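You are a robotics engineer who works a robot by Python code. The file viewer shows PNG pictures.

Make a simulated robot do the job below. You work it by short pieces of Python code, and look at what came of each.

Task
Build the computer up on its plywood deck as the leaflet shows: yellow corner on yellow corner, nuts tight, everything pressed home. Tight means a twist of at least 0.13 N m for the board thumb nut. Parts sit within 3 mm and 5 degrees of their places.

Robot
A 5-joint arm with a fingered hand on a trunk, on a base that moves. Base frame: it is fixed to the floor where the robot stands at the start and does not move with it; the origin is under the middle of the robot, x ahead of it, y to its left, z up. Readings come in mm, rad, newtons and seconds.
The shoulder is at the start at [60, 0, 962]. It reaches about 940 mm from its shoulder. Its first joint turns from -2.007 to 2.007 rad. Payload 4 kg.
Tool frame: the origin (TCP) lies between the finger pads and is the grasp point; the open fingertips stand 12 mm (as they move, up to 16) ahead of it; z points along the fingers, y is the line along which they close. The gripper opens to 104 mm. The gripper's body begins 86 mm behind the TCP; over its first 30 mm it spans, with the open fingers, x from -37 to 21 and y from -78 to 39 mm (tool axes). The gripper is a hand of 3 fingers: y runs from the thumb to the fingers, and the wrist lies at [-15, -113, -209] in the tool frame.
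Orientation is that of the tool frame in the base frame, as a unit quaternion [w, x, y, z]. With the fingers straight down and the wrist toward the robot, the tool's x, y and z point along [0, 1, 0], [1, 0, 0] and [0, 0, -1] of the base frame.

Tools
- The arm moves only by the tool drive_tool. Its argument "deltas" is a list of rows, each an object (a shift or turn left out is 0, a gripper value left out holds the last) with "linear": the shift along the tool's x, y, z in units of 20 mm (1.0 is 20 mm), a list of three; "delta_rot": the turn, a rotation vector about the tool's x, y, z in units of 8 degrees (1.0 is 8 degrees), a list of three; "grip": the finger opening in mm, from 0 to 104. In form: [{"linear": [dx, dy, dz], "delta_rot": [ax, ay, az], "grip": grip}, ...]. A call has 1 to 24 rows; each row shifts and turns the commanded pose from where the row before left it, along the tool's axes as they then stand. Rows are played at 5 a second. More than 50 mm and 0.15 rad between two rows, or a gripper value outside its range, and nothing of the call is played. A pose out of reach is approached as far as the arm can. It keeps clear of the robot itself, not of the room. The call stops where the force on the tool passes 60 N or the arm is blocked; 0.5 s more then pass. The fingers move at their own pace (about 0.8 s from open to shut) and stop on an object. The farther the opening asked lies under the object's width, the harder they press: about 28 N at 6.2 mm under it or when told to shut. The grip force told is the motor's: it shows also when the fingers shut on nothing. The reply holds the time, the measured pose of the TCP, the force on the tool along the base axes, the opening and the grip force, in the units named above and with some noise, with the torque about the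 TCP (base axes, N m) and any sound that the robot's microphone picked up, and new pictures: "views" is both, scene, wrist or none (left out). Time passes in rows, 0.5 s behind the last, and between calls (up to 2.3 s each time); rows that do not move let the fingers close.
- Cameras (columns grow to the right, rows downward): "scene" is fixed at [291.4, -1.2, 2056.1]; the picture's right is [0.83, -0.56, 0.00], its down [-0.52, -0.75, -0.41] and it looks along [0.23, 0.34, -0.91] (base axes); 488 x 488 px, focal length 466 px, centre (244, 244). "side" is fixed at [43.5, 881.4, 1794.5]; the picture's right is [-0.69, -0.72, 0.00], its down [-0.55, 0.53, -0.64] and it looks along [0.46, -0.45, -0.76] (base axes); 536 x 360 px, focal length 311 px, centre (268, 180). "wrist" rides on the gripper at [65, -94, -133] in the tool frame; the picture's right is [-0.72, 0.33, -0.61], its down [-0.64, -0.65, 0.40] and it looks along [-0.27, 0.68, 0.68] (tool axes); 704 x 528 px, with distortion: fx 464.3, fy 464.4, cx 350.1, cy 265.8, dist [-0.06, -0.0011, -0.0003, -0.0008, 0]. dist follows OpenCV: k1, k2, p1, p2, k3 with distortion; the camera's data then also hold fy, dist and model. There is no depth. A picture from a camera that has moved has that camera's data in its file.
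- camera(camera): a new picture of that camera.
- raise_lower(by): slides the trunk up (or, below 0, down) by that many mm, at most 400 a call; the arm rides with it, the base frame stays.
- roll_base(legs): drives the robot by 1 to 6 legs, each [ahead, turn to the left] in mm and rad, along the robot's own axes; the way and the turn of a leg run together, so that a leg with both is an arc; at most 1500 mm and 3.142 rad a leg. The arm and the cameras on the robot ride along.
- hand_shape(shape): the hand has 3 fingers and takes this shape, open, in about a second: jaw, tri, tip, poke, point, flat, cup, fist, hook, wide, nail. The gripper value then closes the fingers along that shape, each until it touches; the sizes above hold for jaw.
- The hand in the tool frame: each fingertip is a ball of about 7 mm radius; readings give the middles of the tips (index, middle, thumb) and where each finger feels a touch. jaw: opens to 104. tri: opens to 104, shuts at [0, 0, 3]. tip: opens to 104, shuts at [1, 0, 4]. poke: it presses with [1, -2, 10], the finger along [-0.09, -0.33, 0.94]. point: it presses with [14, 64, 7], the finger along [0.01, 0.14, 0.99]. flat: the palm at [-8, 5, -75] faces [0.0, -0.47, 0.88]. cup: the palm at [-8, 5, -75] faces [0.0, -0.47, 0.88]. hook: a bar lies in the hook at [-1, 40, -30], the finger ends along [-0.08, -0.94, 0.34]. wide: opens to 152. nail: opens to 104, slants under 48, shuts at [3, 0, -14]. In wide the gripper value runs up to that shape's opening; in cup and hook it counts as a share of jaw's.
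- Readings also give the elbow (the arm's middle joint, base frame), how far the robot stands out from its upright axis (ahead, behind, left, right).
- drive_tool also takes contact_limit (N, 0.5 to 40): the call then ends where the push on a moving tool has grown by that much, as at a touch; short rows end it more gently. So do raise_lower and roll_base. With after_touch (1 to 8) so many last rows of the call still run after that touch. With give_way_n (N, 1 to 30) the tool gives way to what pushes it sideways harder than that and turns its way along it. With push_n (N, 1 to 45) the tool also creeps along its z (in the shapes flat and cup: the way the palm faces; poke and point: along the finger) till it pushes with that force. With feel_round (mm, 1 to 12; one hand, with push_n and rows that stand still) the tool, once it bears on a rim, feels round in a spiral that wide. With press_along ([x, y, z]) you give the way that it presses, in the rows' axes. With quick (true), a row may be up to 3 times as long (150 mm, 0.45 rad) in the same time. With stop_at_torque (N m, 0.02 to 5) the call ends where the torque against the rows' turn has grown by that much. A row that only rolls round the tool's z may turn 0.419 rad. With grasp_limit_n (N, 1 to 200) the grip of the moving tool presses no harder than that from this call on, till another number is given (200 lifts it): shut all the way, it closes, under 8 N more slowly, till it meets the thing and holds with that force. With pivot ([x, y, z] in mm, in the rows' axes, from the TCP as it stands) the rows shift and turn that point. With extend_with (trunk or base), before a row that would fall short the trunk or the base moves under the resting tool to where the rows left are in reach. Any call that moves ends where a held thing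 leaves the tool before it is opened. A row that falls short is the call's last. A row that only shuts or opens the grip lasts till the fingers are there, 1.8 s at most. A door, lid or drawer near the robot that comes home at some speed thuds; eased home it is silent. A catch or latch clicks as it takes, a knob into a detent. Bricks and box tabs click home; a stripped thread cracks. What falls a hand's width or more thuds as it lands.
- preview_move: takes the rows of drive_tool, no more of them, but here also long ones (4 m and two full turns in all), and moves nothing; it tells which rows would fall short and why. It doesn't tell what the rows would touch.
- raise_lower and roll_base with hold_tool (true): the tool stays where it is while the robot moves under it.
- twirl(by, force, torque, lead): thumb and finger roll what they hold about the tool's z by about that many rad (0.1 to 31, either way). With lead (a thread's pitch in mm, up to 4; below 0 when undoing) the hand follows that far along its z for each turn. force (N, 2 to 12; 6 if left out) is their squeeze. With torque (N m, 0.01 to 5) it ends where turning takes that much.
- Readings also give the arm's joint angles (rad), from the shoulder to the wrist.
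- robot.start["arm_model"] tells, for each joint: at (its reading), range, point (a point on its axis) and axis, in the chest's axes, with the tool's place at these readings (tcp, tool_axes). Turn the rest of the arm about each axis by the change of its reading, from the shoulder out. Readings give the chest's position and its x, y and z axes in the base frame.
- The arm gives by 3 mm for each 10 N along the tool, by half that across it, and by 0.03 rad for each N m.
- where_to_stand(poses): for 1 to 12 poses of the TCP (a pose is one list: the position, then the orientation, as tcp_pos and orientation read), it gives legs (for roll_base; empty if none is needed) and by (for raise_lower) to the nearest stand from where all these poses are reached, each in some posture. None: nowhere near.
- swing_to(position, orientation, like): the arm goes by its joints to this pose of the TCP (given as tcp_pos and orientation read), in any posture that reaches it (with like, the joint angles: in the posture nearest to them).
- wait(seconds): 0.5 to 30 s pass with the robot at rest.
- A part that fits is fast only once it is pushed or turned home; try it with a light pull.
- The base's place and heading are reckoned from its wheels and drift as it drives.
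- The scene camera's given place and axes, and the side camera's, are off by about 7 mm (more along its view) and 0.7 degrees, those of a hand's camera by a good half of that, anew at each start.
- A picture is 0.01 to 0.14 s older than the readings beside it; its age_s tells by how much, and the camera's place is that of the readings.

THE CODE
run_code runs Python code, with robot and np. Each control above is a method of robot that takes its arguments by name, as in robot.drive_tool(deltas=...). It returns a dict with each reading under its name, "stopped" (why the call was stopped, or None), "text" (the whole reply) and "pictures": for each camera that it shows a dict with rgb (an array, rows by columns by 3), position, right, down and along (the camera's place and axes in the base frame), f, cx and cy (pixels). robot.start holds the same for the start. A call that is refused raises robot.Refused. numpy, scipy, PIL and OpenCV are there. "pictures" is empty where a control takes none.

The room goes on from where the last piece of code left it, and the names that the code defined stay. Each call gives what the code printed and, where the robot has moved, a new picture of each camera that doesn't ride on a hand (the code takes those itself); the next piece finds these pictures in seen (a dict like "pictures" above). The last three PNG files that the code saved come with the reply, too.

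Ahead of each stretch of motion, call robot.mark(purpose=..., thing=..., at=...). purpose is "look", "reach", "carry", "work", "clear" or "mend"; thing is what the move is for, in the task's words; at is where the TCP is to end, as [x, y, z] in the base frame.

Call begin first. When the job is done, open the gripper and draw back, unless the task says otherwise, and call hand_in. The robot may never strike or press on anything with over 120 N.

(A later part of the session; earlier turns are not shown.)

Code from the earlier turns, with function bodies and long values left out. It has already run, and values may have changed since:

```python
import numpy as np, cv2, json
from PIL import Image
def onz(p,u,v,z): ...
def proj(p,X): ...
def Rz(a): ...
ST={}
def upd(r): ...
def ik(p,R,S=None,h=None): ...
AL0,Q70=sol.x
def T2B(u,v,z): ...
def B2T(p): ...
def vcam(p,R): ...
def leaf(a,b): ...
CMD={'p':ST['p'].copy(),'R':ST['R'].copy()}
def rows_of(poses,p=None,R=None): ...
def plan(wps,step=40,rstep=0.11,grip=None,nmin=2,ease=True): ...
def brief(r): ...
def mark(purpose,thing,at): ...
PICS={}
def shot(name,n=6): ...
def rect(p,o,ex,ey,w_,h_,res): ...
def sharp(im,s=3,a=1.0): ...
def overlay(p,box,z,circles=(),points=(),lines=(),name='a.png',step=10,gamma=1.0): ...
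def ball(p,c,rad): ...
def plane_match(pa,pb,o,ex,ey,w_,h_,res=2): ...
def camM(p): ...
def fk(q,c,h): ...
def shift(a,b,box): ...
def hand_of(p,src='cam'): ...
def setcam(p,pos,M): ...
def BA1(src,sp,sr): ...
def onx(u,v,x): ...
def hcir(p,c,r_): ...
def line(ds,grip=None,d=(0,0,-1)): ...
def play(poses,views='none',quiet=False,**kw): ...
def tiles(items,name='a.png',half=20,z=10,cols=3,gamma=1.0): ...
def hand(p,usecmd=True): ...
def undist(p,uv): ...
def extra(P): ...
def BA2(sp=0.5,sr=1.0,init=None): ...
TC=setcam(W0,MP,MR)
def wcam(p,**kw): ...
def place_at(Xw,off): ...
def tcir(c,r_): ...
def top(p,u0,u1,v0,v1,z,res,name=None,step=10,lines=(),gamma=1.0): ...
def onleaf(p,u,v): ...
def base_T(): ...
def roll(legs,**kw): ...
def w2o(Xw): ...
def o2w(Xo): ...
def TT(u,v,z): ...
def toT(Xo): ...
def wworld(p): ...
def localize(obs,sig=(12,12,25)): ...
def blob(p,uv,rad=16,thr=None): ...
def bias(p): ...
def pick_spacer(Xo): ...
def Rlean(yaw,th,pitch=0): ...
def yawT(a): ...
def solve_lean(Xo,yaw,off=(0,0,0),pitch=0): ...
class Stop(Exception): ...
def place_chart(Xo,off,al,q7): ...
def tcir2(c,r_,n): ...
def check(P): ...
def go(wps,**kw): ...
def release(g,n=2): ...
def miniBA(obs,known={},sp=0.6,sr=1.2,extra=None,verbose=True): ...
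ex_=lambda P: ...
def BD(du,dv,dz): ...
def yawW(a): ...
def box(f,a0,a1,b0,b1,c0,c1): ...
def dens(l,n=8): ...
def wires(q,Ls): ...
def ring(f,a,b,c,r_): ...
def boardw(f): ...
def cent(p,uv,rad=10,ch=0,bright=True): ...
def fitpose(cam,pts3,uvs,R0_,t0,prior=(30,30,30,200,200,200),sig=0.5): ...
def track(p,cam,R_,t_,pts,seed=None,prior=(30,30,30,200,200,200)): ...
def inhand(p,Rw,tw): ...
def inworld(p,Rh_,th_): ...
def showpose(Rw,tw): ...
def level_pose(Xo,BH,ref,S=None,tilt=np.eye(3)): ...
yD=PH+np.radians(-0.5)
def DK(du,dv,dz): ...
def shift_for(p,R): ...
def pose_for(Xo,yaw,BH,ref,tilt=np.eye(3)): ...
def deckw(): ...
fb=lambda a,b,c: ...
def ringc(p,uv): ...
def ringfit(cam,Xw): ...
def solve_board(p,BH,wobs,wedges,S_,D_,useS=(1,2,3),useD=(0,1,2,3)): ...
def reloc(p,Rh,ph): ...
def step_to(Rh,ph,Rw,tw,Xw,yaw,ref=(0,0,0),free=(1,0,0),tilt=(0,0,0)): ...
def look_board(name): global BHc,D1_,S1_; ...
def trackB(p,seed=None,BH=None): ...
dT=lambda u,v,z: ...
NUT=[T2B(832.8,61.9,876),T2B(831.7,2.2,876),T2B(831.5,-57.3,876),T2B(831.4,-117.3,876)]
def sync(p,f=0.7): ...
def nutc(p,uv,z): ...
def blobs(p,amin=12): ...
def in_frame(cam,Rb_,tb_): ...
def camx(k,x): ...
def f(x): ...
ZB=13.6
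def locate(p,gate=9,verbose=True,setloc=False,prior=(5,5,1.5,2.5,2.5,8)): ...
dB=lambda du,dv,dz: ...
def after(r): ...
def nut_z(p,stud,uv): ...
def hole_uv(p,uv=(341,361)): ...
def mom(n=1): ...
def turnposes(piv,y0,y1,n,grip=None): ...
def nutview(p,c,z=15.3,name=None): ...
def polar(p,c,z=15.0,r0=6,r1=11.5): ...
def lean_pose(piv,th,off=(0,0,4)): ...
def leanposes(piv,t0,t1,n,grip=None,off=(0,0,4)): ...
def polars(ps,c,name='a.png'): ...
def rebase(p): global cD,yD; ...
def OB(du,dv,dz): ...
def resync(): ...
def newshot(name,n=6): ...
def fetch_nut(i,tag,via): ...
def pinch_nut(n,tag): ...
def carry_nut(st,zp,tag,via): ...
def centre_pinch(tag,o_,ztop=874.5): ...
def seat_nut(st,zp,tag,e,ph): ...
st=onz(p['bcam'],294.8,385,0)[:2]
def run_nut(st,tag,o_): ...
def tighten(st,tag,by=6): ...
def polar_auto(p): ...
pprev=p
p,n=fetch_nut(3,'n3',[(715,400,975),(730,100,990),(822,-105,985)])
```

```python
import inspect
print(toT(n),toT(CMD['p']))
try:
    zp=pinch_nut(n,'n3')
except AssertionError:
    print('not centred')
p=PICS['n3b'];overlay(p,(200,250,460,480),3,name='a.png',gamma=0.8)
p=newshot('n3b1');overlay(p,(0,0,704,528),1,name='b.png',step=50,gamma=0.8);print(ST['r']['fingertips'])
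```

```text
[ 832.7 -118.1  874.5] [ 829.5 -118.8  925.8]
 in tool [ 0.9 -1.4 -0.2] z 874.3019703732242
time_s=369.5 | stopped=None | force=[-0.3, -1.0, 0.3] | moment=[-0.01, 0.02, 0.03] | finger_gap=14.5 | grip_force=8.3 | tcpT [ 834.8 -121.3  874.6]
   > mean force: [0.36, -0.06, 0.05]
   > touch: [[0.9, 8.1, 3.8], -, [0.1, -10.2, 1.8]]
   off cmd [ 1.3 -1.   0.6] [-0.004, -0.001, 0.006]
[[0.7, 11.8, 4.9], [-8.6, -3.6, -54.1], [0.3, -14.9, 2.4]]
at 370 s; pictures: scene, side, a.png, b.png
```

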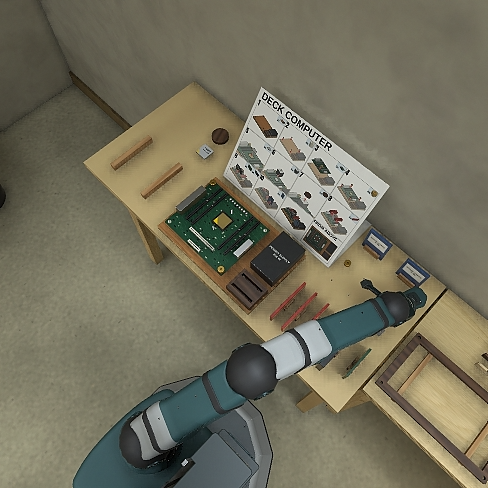

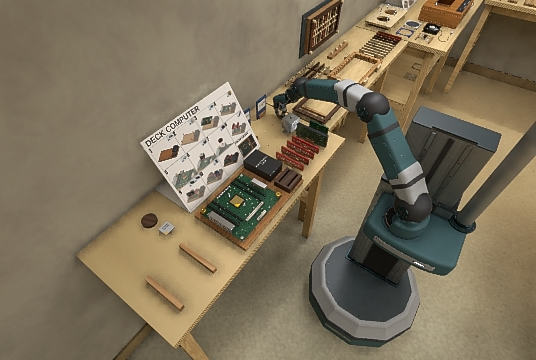

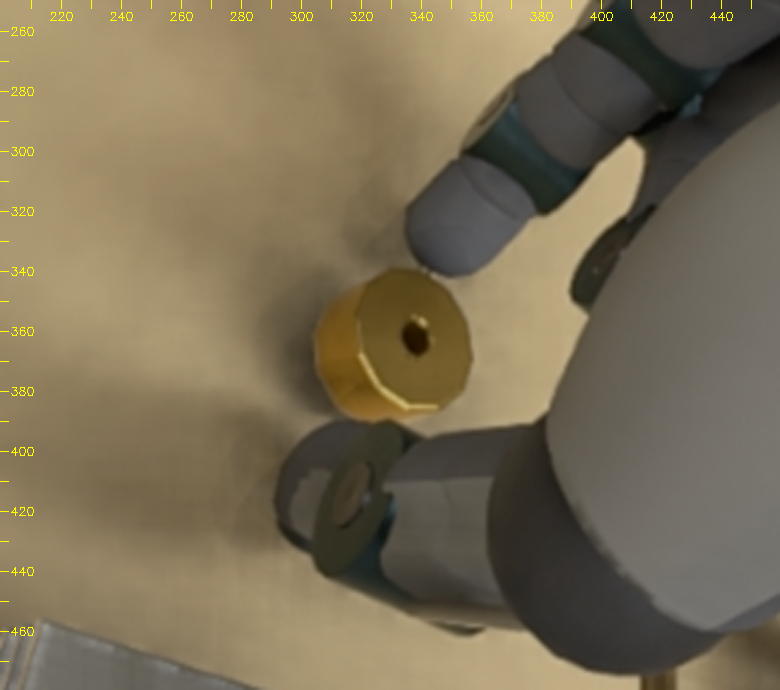

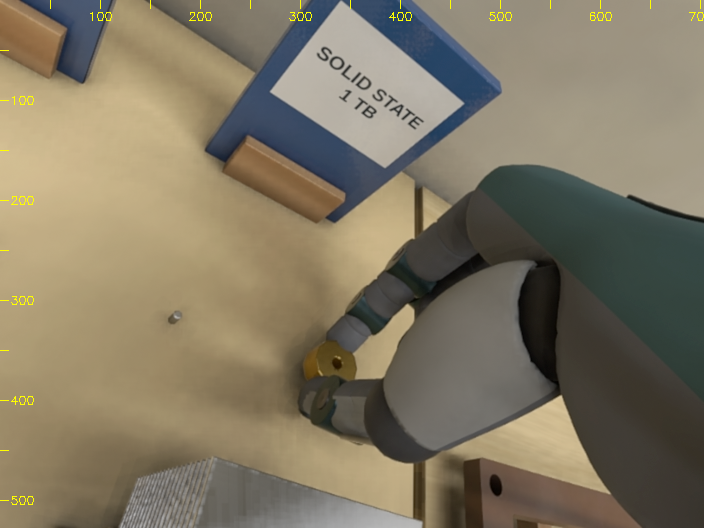

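```python
st=(85,-104)
p,e=carry_nut(st,zp,'n3',[(833,-117,958),(795,-10,975),(750,150,965),(738,255,950)])
```

```text
time_s=373.0 | stopped=None | force=[0.0, 0.2, -0.2] | moment=[-0.01, -0.03, -0.01] | finger_gap=13.4 | grip_force=8.1 | tcpT [741.1 287.6 925.7]
   > touch: [[1.2, 8.0, 3.4], -, [1.1, -9.9, 3.3]]
   off cmd [1.4 1.9 0.3] [-0.0, -0.0, 0.003]
  located with 10 chips, rms 0.07 shift [ 0.6  2.4  0.9 -1.3  0.3  3.6] hand [  86.6 -100.2   31. ]
 in tool [ 1.7 -2.6 -0.2] to go [  1.4  -4.7 -17. ]
at 373 s; pictures: scene, side, n3c.png
```

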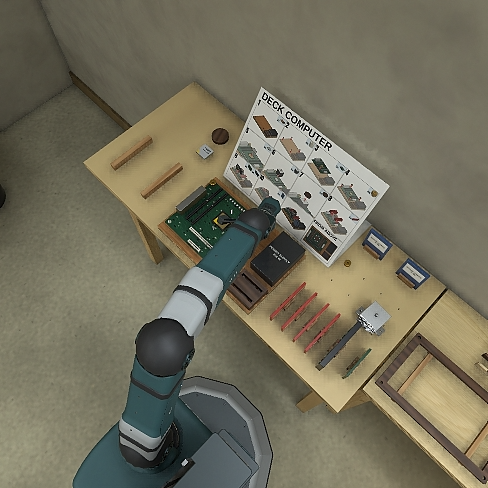

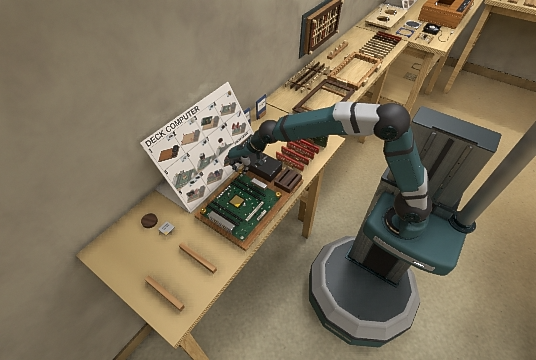

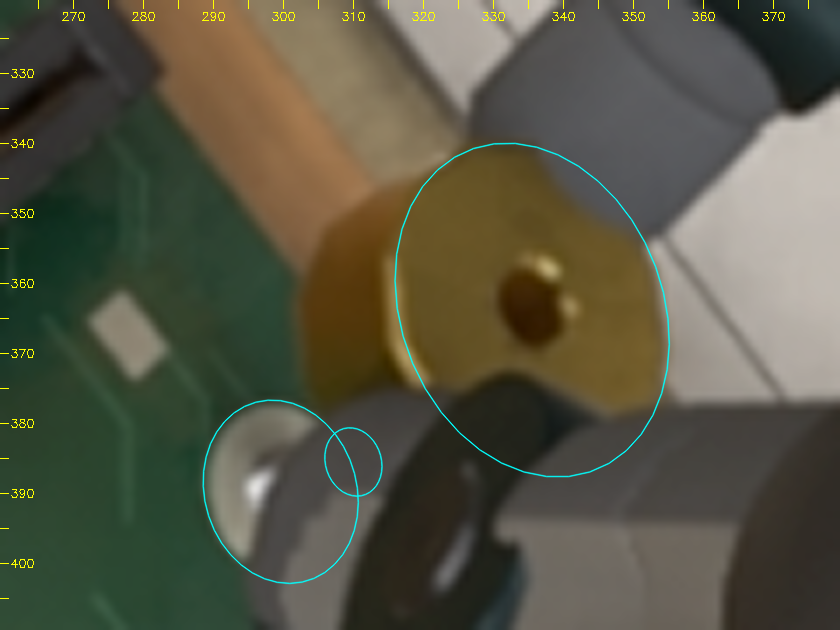

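```python
p=seat_nut(st,zp,'n3',e,p['bp'])
```

```text
located with 10 chips, rms 0.08 shift [ 0.7  2.8  0.8  0.2 -0.2  3.3] hand [  87.6 -105.    27.3]
 in tool [ 1.7 -2.6 -0.2] to go [  0.4   0.2 -13.3]
time_s=376.0 | stopped=stopped in row 8: the force on the tool changed by as much as was asked; the commanded pose now lies on the row's line, as far along as the tool got | force=[0.0, 0.2, 0.4] | moment=[0.01, 0.0, -0.01] | finger_gap=11.6 | grip_force=8.1 | tcpT [742.1 281.8 918.3]
   > touch: [[1.1, 8.6, 3.2], -, [1.2, -9.6, 1.8]]
   > stopped in row 8: the force on the tool changed by as much as was asked; the commanded pose now lies on the row's line, as far along as the tool got
   off cmd [1.3 0.8 0. ] [-0.002, 0.001, 0.002]
  located with 10 chips, rms 0.09 shift [ 0.4  1.6  0.7 -0.9  0.2  3.6] hand [  87.5 -106.    23.4]
 in tool [ 0.7 -2.9 -0.2] to go [ 0.5  2.1 -9.1]
at 376 s; pictures: scene, side, n3e.png
```

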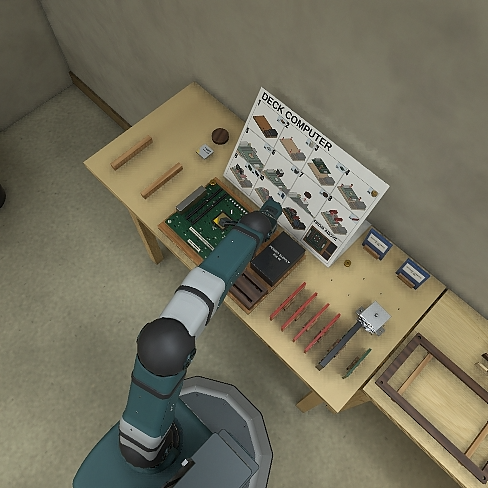

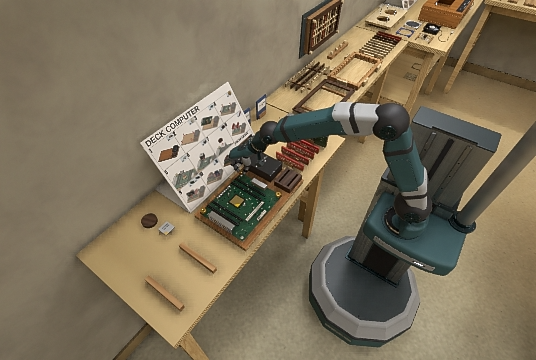

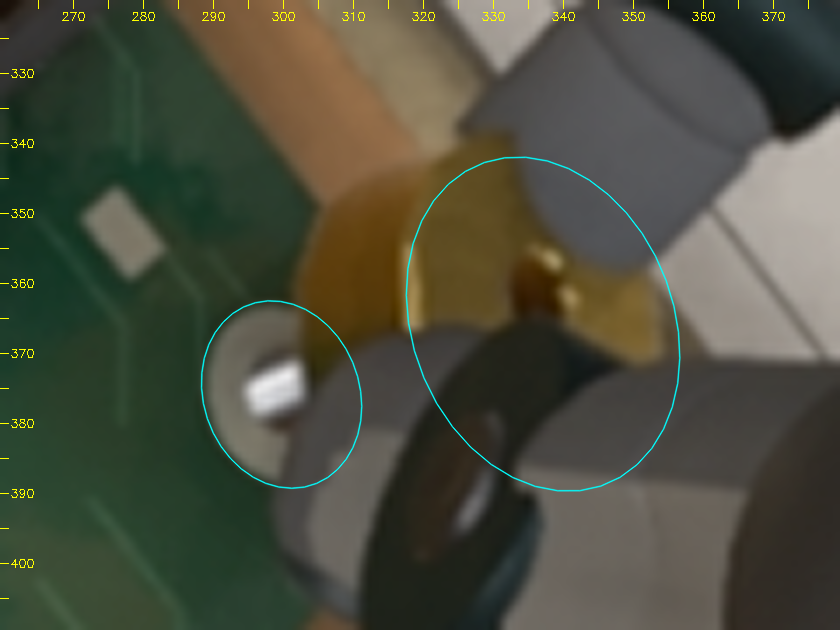

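```python
p=newshot('n3e2');locate(p);print(ST['r']['fingertips'])
its=[]
for k in ['n2c','n2d','n2e','n3b1','n3c','n3d','n3e','n3e2']:
    its.append((PICS[k],(330,365),[],[]));print(k,PICS[k]['tips'])
tiles(its,half=45,z=4,cols=4,gamma=0.7)
```

```text
located with 10 chips, rms 0.09 shift [ 0.4  1.6  0.7 -0.8  0.3  3.6] hand [  87.5 -106.    23.4]
[[1.2, 9.3, 3.2], [-9.5, -2.7, -59.9], [1.3, -12.0, 2.4]]
n2c [[-0.4, 12.3, 4.8], [-9.0, -2.1, -58.4], [-0.2, -14.9, 2.0]]
n2d [[-0.4, 12.3, 4.8], [-9.0, -2.1, -58.4], [-0.2, -14.9, 2.0]]
n2e [[1.2, 11.7, 3.8], [-9.0, -2.1, -58.4], [0.3, -15.5, 2.4]]
n3b1 [[0.7, 11.8, 4.9], [-8.6, -3.6, -54.1], [0.3, -14.9, 2.4]]
n3c [[0.7, 11.8, 4.9], [-9.5, -2.7, -59.9], [2.2, -15.4, 3.6]]
n3d [[0.7, 11.8, 4.9], [-9.5, -2.7, -59.9], [2.2, -15.4, 3.6]]
n3e [[1.2, 9.3, 3.2], [-9.5, -2.7, -59.9], [1.3, -12.0, 2.4]]
n3e2 [[1.2, 9.3, 3.2], [-9.5, -2.7, -59.9], [1.3, -12.0, 2.4]]
at 376 s; pictures: a.png
```

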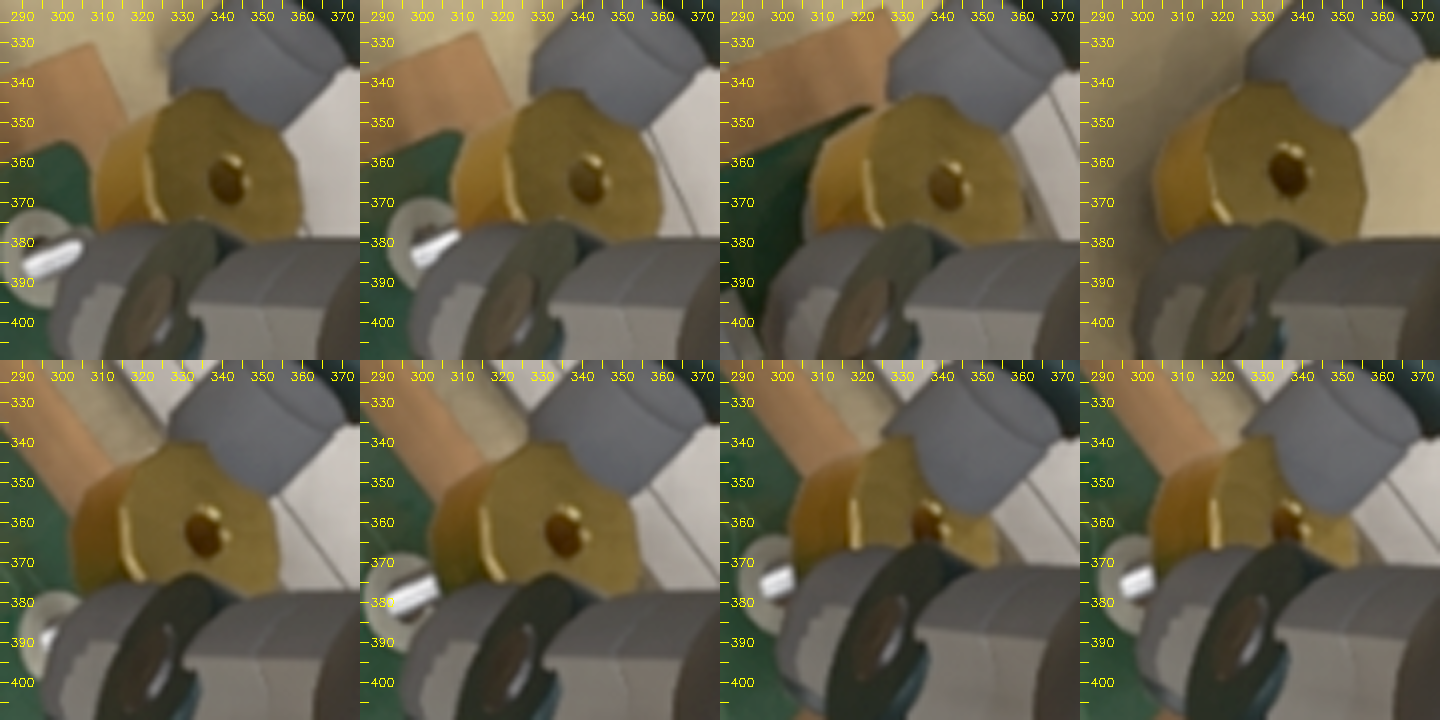

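```python
o_=np.array([1.7,-2.6,-0.2])
print('to go',np.array([*st,0])-(p['bp']+p['bR']@(o_*[1,1,0]+[0,0,14])))
p1=CMD['p']+dB(0.5,1.6,0.6);play([(p1,CMD['R'],None)],quiet=True)
p=newshot('n3e3');ph,Rh=locate(p);print('to go',np.array([*st,0])-(ph+Rh@(o_*[1,1,0]+[0,0,14])),ST['r']['fingertips'],ST['r']['force'],ST['r']['finger_gap'])
overlay(p,(260,320,380,410),7,lines=[hcir(p['bcam'],[*st,0],5.5),hcir(p['bcam'],[*st,9],2),tcir(o_-[0,0,0.6],9),tcir(o_+[0,0,14.5],9)],gamma=0.8,step=5)
```

```text
to go [ 0.5  1.1 -9.4]
  located with 10 chips, rms 0.08 shift [0.8 2.2 0.8 0.4 0.1 4.3] hand [  88.3 -104.    24.8]
to go [ -0.4  -0.9 -10.8] [[1.2, 9.3, 3.2], [-9.5, -2.7, -59.9], [1.3, -12.0, 2.4]] [-0.9, -0.2, 0.2] 11.6
at 376 s; pictures: scene, side, a.png
```

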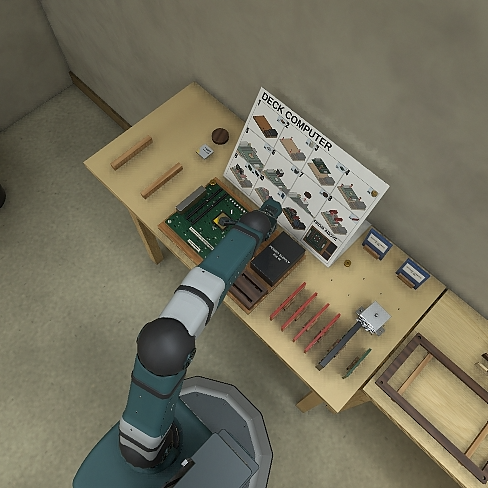

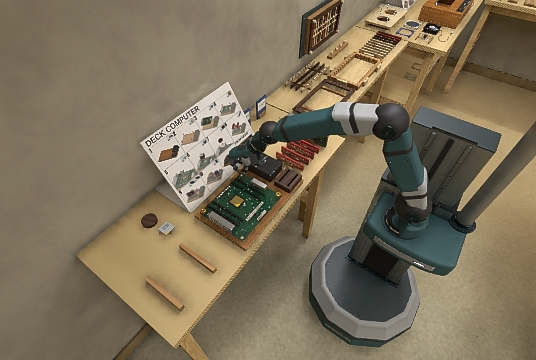

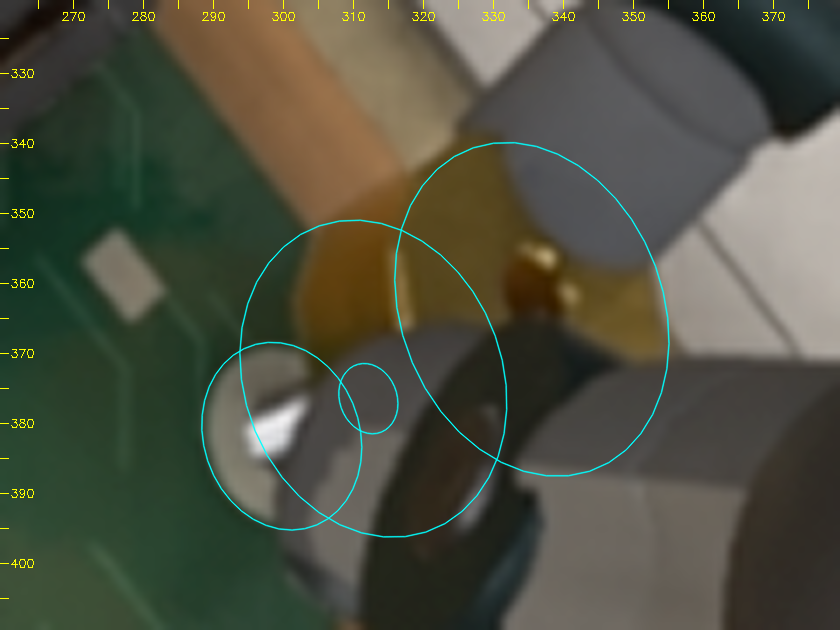

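```python
p1=CMD['p']+dB(-0.7,-0.6,-0.5);P=[(p1.copy(),CMD['R'],None)]
for s in [0.7,0.7,0.8,1,1.2,1.2,1,0.8,0.7,0.7,0.7]: p1=p1-[0,0,s];P.append((p1.copy(),CMD['R'],None))
r=play(P,contact_limit=2.5)
p=newshot('n3e4');ph,Rh=locate(p);print('to go',np.array([*st,0])-(ph+Rh@(o_*[1,1,0]+[0,0,14])),ST['r']['fingertips'])
overlay(p,(260,320,380,410),7,lines=[hcir(p['bcam'],[*st,0],5.5),hcir(p['bcam'],[*st,9],2),tcir(o_-[0,0,0.6],9)],gamma=0.8,step=5)
```

```text
time_s=378.6 | stopped=stopped in row 8: the force on the tool changed by as much as was asked; the commanded pose now lies on the row's line, as far along as the tool got | force=[0.5, 0.6, 1.3] | moment=[0.01, -0.02, 0.0] | finger_gap=8.5 | grip_force=7.8 | tcpT [742.3 283.9 913.9]
   > touch: [[0.8, 8.4, 4.2], -, [1.0, -10.2, 2.4]]
   > stopped in row 8: the force on the tool changed by as much as was asked; the commanded pose now lies on the row's line, as far along as the tool got
   off cmd [1.4 1.9 0. ] [-0.0, -0.0, 0.002]
  located with 10 chips, rms 0.07 shift [-0.   1.8  0.4  0.4 -0.1  3.9] hand [  86.9 -104.3   18.9]
to go [ 1.  -0.6 -4.9] [[1.5, 8.9, 4.2], [-9.5, -2.7, -59.9], [1.3, -12.0, 2.4]]
at 379 s; pictures: scene, side, a.png
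```

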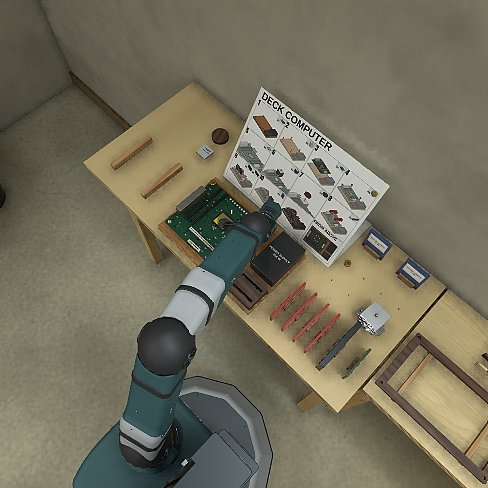

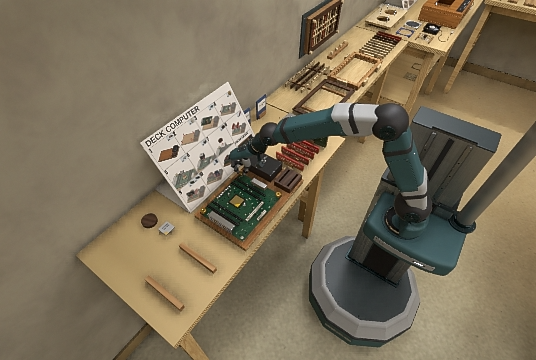

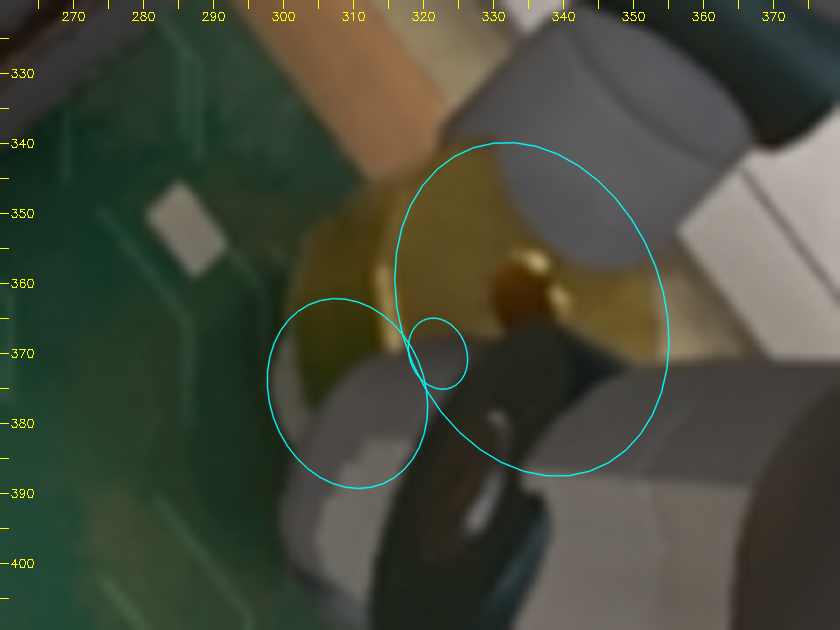

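```python
print('now',nut_z(p,st,(334.5,361.5)),hole_uv(p))
for k in ['n2e','n2f','n2g']:
    print(k,nut_z(PICS[k],(85,104),hole_uv(PICS[k])),PICS[k]['bp'])
```

```text
now [  85.3 -103.    17.9] (336.1541473435847, 366.04795175331543)
n2e [ 85.  103.   16.1] [ 86.2 105.1  15.8]
n2f [ 85.  104.8  14.8] [ 84.4 105.6  15.4]
n2g [ 85.1 106.   13.9] [ 86.3 105.5  11.6]
at 379 s; pictures: none, as the robot has not moved
```

```python
p1=CMD['p']+dB(0.2,0,-0.7);P=[(p1.copy(),CMD['R'],None)]
for s in [0.7,0.6,0.5]: p1=p1-[0,0,s];P.append((p1.copy(),CMD['R'],None))
r=play(P,contact_limit=3.5)
p=newshot('n3e5');ph,Rh=locate(p);o2=Rh.T@(np.array([*st,16.5])-ph);print('stud in tool',o2,ST['r']['fingertips'])
overlay(p,(260,320,380,410),7,lines=[hcir(p['bcam'],[*st,0],5.5),hcir(p['bcam'],[*st,16.5],9),hcir(p['bcam'],[*st,16.5],2)],gamma=0.8,step=5)
```

```text
time_s=379.7 | stopped=None | force=[1.0, 2.3, 4.7] | moment=[0.01, -0.01, 0.01] | finger_gap=8.5 | grip_force=8.1 | tcpT [740.6 283.3 912.6]
   > touch: [[1.6, 8.0, 4.0], -, [0.6, -9.9, 2.6]]
   off cmd [-0.4  1.   1.2] [-0.0, -0.0, 0.002]
  located with 10 chips, rms 0.08 shift [ 0.7  2.   1.4  0.  -0.4  4.4] hand [  87.1 -104.6   18.2]
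stud in tool [ 1.1 -1.9  1.7] [[1.5, 8.9, 4.2], [-9.5, -2.7, -59.9], [1.3, -12.0, 2.4]]
at 380 s; pictures: scene, side, a.png
```

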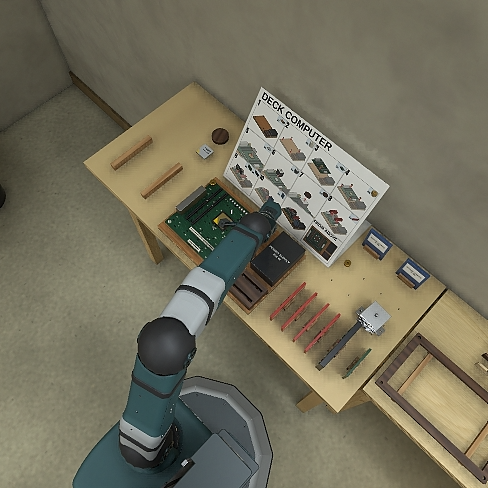

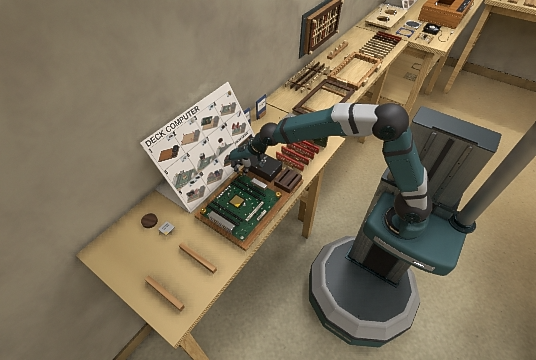

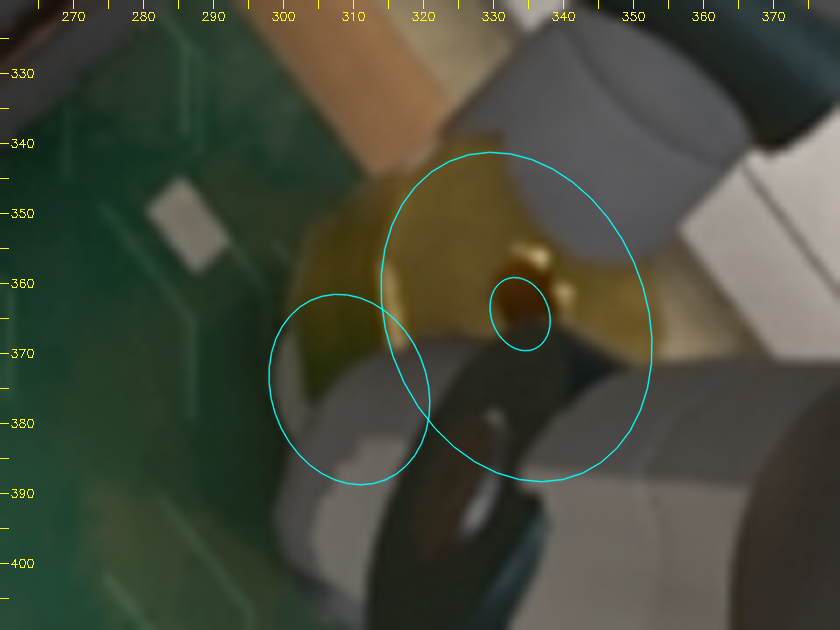

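```python
r,p=run_nut(st,'n3',np.array([0.2,-0.5,0]))
```

```text
time_s=423.5 | stopped=None | force=[-0.2, -0.1, -0.3] | moment=[0.0, 0.04, -0.01] | finger_gap=15.1 | grip_force=0.1 | tcpT [740.3 283.  909.3]
   > touch: [-, -, [-2.0, -9.3, 3.2]]
   > fingers rolled: 17.977
   > strokes: 22
  located with 10 chips, rms 0.09 shift [ 0.6  1.8 -0.1 -1.1  0.3  3.9] hand [  86.9 -105.    13.4]
 nut top [  85.2 -103.4   15.4] (338.5577160493827, 358.9525462962963)
at 423 s; pictures: scene, side, n3f.png
```

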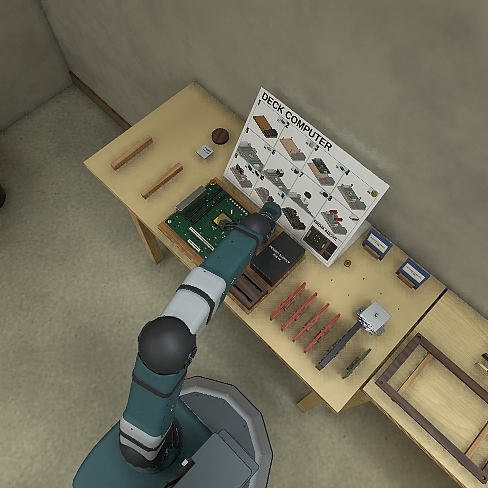

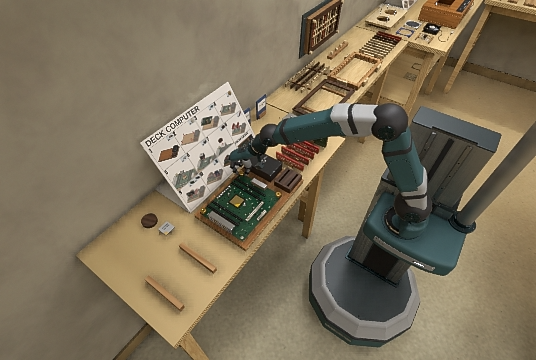

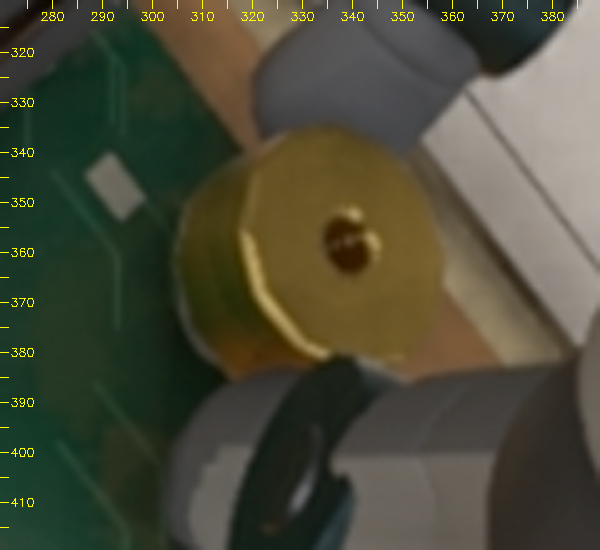

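```python
r,p=tighten(st,'n3',by=12)
```

```text
time_s=449.8 | stopped=None | force=[-0.4, -0.6, 0.6] | moment=[-0.01, 0.01, 0.02] | finger_gap=17.4 | grip_force=0.1 | tcpT [740.4 283.1 909.3]
   > mean force: [-0.07, 0.33, -0.12]
   > fingers rolled: 8.098
   > strokes: 12
[[-0.3, 16.6, 3.9], [-8.2, -3.3, -51.0], [-0.3, -18.7, 4.0]]
  located with 10 chips, rms 0.09 shift [ 1.8  0.5 -0.1 -1.2  0.2 -0.7] hand [  88.  -106.7   13.5]
 nut top [  85.1 -103.6   15. ] (333.799432938856, 357.9861111111111)
at 450 s; pictures: scene, side, n3g.png
```

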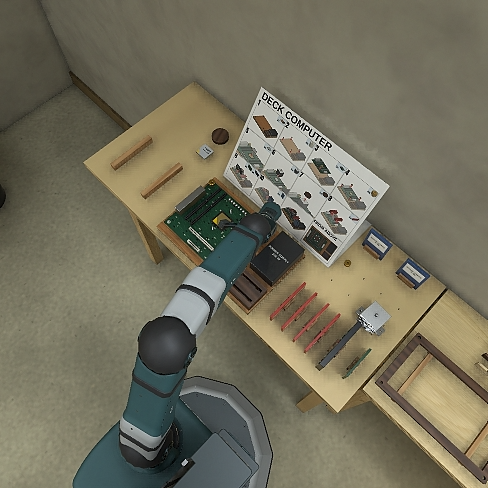

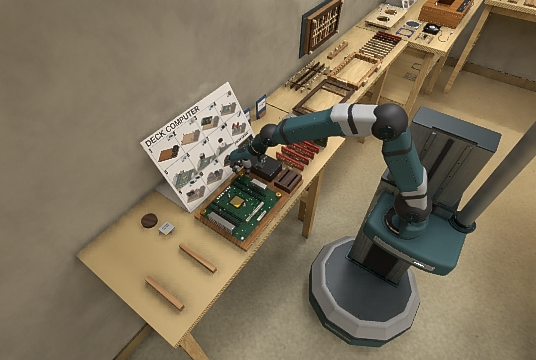

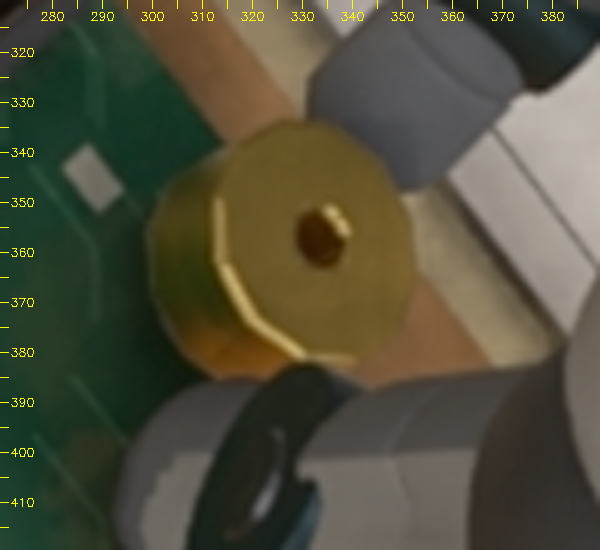

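```python
def recentre(st,p,z=12.8):
    e=np.array([*st,z])-(p['bp']+p['bR']@np.array([0.2,-1.0,0]));print(' recentre',e)
    resync();play([(CMD['p']+dB(*e),CMD['R'],None)],quiet=True)
    p=newshot('tmp2');locate(p);print(' nut in tool',p['bR'].T@(np.array([*st,14])-p['bp']));return p
p=recentre(st,p)
```

```text
recentre [-1.9  2.8 -0.7]
  located with 10 chips, rms 0.08 shift [ 1.4  0.6  0.8 -0.3 -0.3 -2. ] hand [  86.3 -104.6   13.5]
 nut in tool [ 0.9 -1.  -0.5]
at 451 s; pictures: scene, side
```

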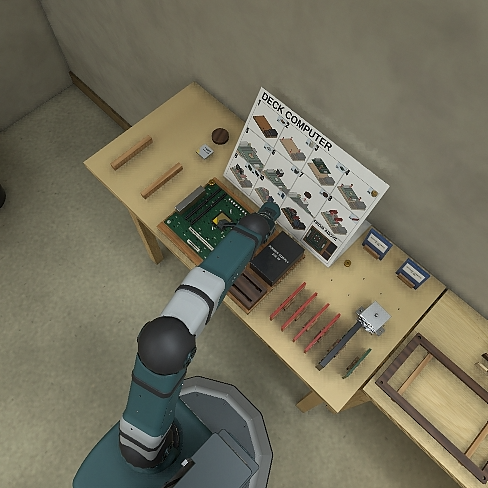

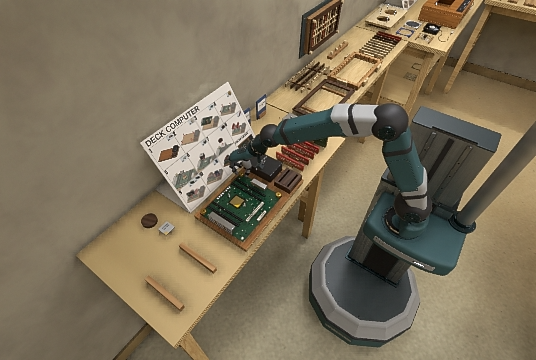

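```python
r,p=tighten(st,'n3',by=8)
```

```text
time_s=457.6 | stopped=it turns too hard, or the strokes slip, at about 0.12 N m | force=[-4.6, 5.2, -1.5] | moment=[0.0, 0.01, 0.07] | finger_gap=18.8 | grip_force=0.1 | tcpT [738.  287.  907.7]
   > mean force: [0.49, 0.1, 0.02]
   > touch: [[0.4, 9.3, 0.4], -, -]
   > fingers rolled: 1.134
   > strokes: 2
   > stopped: it turns too hard, or the strokes slip, at about 0.12 N m
[[2.0, 11.5, 2.6], [-9.2, -3.7, -50.1], [0.2, -19.6, 3.0]]
  located with 11 chips, rms 0.1 shift [ 1.3  0.8  0.6 -0.8  0.1 -1.1] hand [  84.6 -102.1   12.6]
 nut top [  85.2 -103.4   14.6] (346.61383720930235, 361.32031007751937)
at 458 s; pictures: scene, side, n3g.png
```

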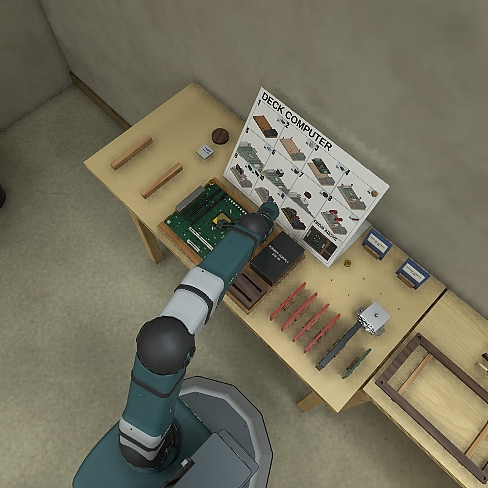

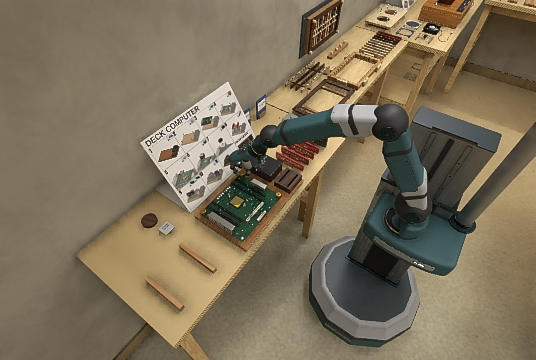

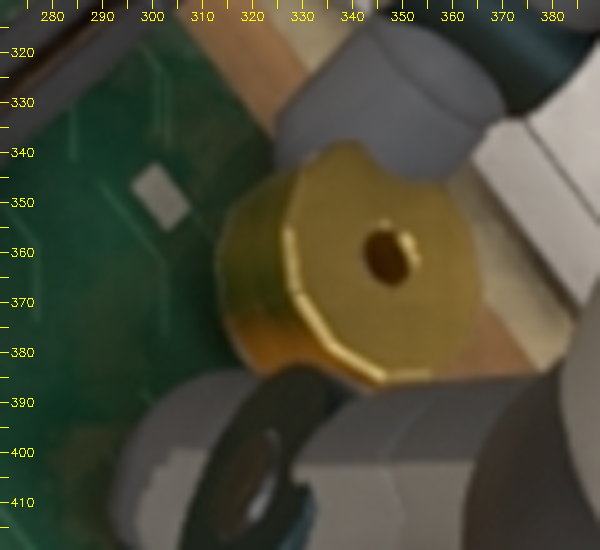

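```python
p=recentre(st,p,z=12.8)
r,p=tighten(st,'n3',by=2)
```

```text
recentre [ 1.4 -1.8  0.2]
  located with 10 chips, rms 0.1 shift [ 2.2 -0.2  0.7 -0.7 -0.6 -1. ] hand [  87.2 -105.7   13.3]
 nut in tool [ 2.2 -1.7 -0.7]
time_s=467.5 | stopped=it turns too hard, or the strokes slip, at about 0.11 N m | force=[-0.3, 0.5, -0.1] | moment=[0.0, 0.01, 0.01] | finger_gap=26.4 | grip_force=0.1 | tcpT [740.1 284.9 908.6]
   > mean force: [-0.2, -1.7, 0.02]
   > fingers rolled: 1.431
   > strokes: 3
   > stopped: it turns too hard, or the strokes slip, at about 0.11 N m
[[1.3, 16.9, 2.9], [-7.9, -3.9, -51.0], [-0.4, -20.4, 2.7]]
  located with 10 chips, rms 0.09 shift [ 1.7  0.4  0.1 -1.  -0.8 -2. ] hand [  87.  -105.1   13.3]
 nut top [  85.2 -103.4   14.6] (337.22960372960375, 359.44573135198135)
at 467 s; pictures: scene, side, n3g.png
```

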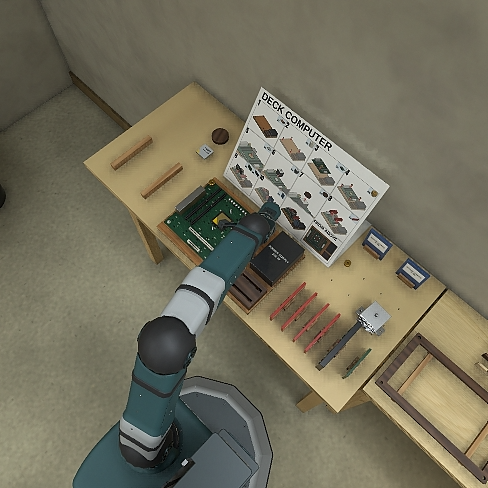

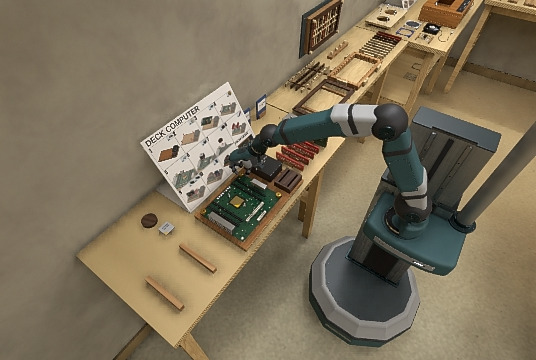

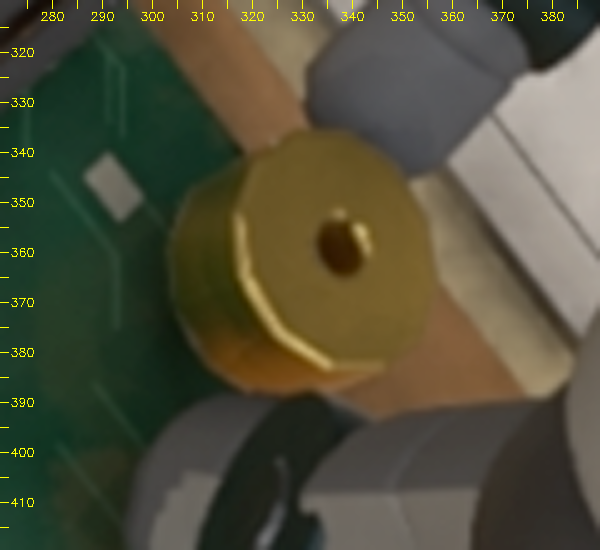

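```python
e=np.array([85.2,-103.6,11.8])-(p['bp']+p['bR']@np.array([0.4,-1.6,0]));print(e)
resync();play([(CMD['p']+dB(0.7*e[0],0.7*e[1],e[2]),CMD['R'],None)],quiet=True)
p=newshot('tmp2');locate(p);print(' nut in tool',p['bR'].T@(np.array([85.2,-103.6,14])-p['bp']))
r,p=tighten(st,'n3',by=2)
```

```text
[-0.2  1.6 -1.5]
  located with 10 chips, rms 0.09 shift [ 2.3  0.1  0.8 -0.3 -0.7 -1.6] hand [  87.9 -104.8   12.3]
 nut in tool [ 1.9 -2.3 -1.7]
time_s=475.2 | stopped=it turns too hard, or the strokes slip, at about 0.27 N m | force=[0.6, 0.3, -0.5] | moment=[-0.03, 0.04, -0.03] | finger_gap=10.3 | grip_force=0.0 | tcpT [741.3 285.1 907.7]
   > mean force: [2.0, -3.6, 0.97]
   > fingers rolled: 2.094
   > strokes: 2
   > stopped: it turns too hard, or the strokes slip, at about 0.27 N m
[[2.9, 12.7, 5.3], [-9.2, -4.3, -49.9], [-4.5, -13.5, 1.4]]
  located with 10 chips, rms 0.08 shift [ 1.5  0.7  0.2 -0.5 -0.7 -1.3] hand [  87.9 -104.3   12.2]
 nut top [  85.2 -103.5   14.6] (338.92163320786284, 361.92149379618013)
at 475 s; pictures: scene, side, n3g.png
```

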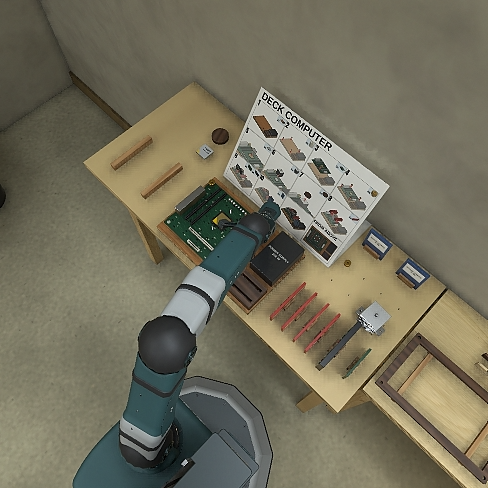

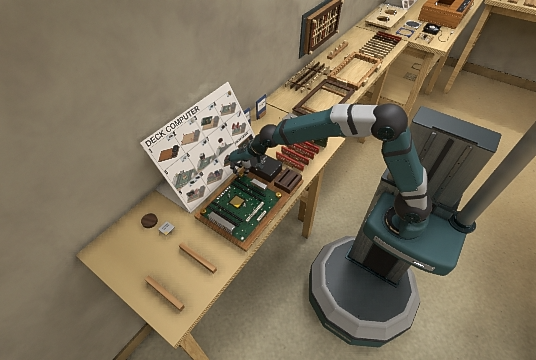

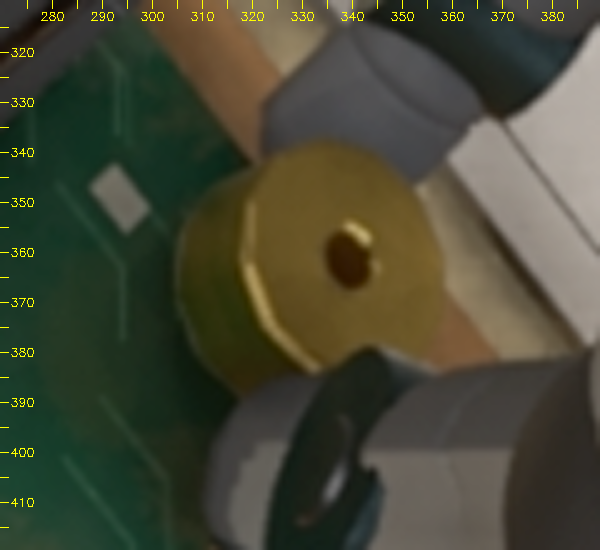

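```python
rebase(p)
mark('clear','board thumb nut',CMD['p']+[0,0,30]);resync();release(27,1)
mark('reach','board thumb nut',w2o(NUT[0]));n0=toT(w2o(NUT[0]));t0=toT(CMD['p']);print(n0,t0)
go([(TT(t0[0],t0[1],938),AL0,0),(TT(742,200,965),AL0,0),(TT(765,78,968),AL0,0),(TT(803,n0[1]-3,950),AL0,0)],step=45,grip=27)
p=newshot('n4a');print(' bias',bias(p));sync(p,0.7);q=wcam(p,usecmd=False)
uv=cent(p,proj(q,w2o(NUT[0]-[0,0,1.5])),11,ch=1,bright=False);n=onz(q,*uv,874.5);print(' nut',toT(n),np.round(uv,1))
overlay(p,(0,0,704,528),1.5,points=[uv],lines=[proj(q,np.array([TT(789+150*s,91,860+265*s) for s in np.linspace(0,0.6,10)]))],step=50)
```

```text
deck centre [649.9 390.5 881.5] yaw 0.09
[832.8  61.9 876. ] [737.7 286.3 906.7]
time_s=478.2 | stopped=None | force=[0.6, -1.0, 0.3] | moment=[-0.01, -0.01, 0.0] | finger_gap=25.7 | grip_force=0.0 | tcpT [806.8  56.  950.4]
   off cmd [ 2.3 -1.1  0.4] [-0.003, 0.003, -0.0]
 bias [ 1.4 -1.2 -0.9]
 nut [833.7  61.4 874.5] [265.5 347. ]
at 478 s; pictures: scene, side, a.png
```

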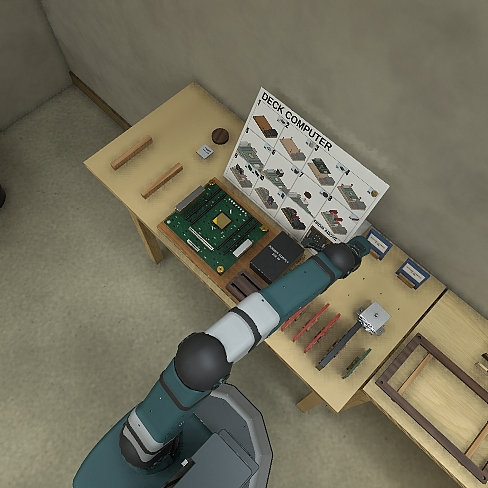

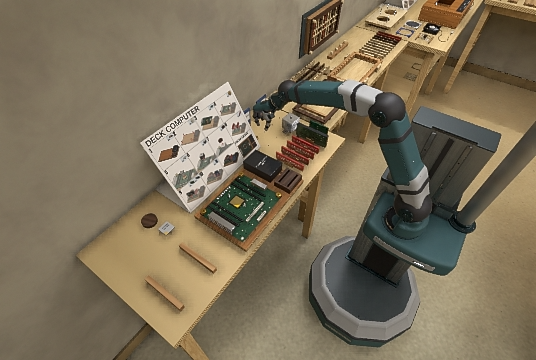

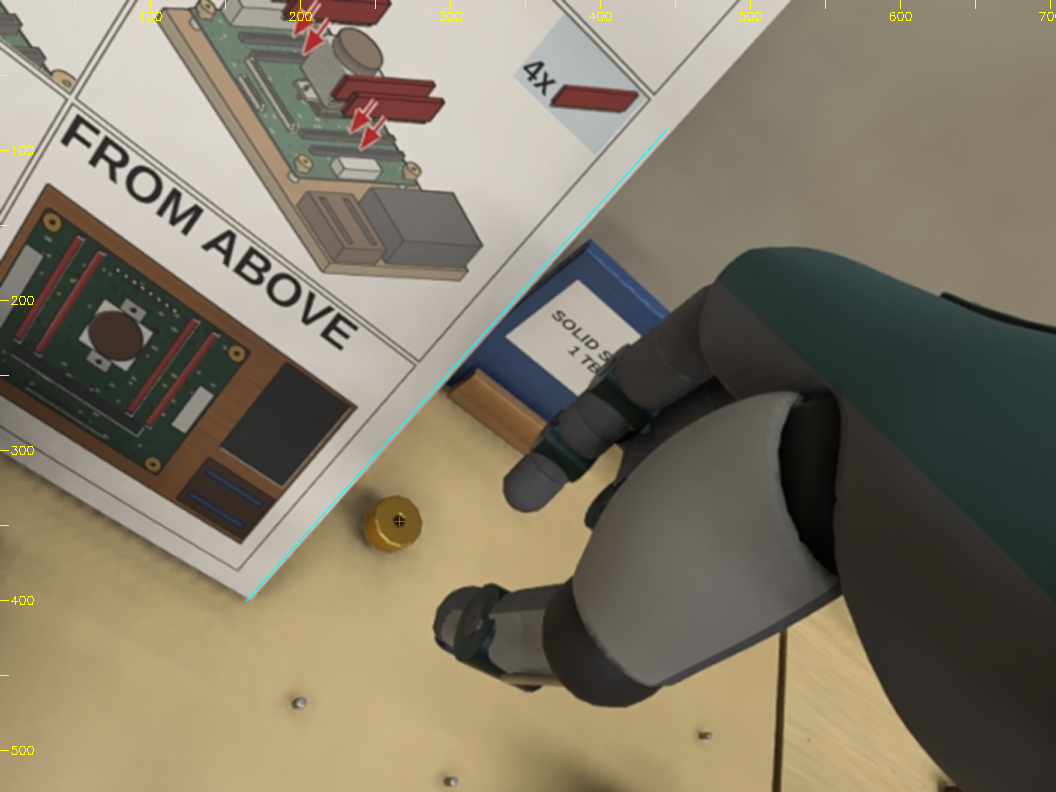

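```python
t=place_at(n,[0.6,-1.0,0])*[1,1,0]
go([(t+dT(-6,-1,925),AL0,0),(t+[0,0,896],AL0,0),(t+[0,0,873.6],AL0,0)],step=20,grip=27)
p=newshot('n4b');zp=hand(p,usecmd=False)[0][2];o_=onz(TC,*hole_uv(p),zp-874.5);print(' in tool',o_,'z',zp)
if abs(o_[0]-0.4)<1.8 and abs(o_[1]+1)<2.5:
    r=play([(CMD['p'].copy(),CMD['R'],0)]*3,grasp_limit_n=7)
p=newshot('n4b1');overlay(p,(0,0,704,528),1.3,step=50)
```

```text
time_s=479.8 | stopped=None | force=[-0.4, 1.3, 0.0] | moment=[0.02, -0.03, 0.03] | finger_gap=25.7 | grip_force=0.1 | tcpT [833.2  58.7 874.6]
   off cmd [-3.  -0.9  1. ] [0.003, 0.0, -0.005]
 in tool [ 1.3  0.3 -0.6] z 873.8823148520191
time_s=481.4 | stopped=None | force=[0.9, 0.4, 0.6] | moment=[0.0, -0.02, 0.0] | finger_gap=11.7 | grip_force=3.0 | tcpT [833.4  58.6 874.8]
   > mean force: [0.69, 0.06, 0.21]
   > touch: [[2.1, 9.8, 4.4], -, [-1.1, -8.9, 3.1]]
   off cmd [-2.8 -1.   1.2] [0.003, 0.0, -0.005]
at 481 s; pictures: scene, side, a.png
```

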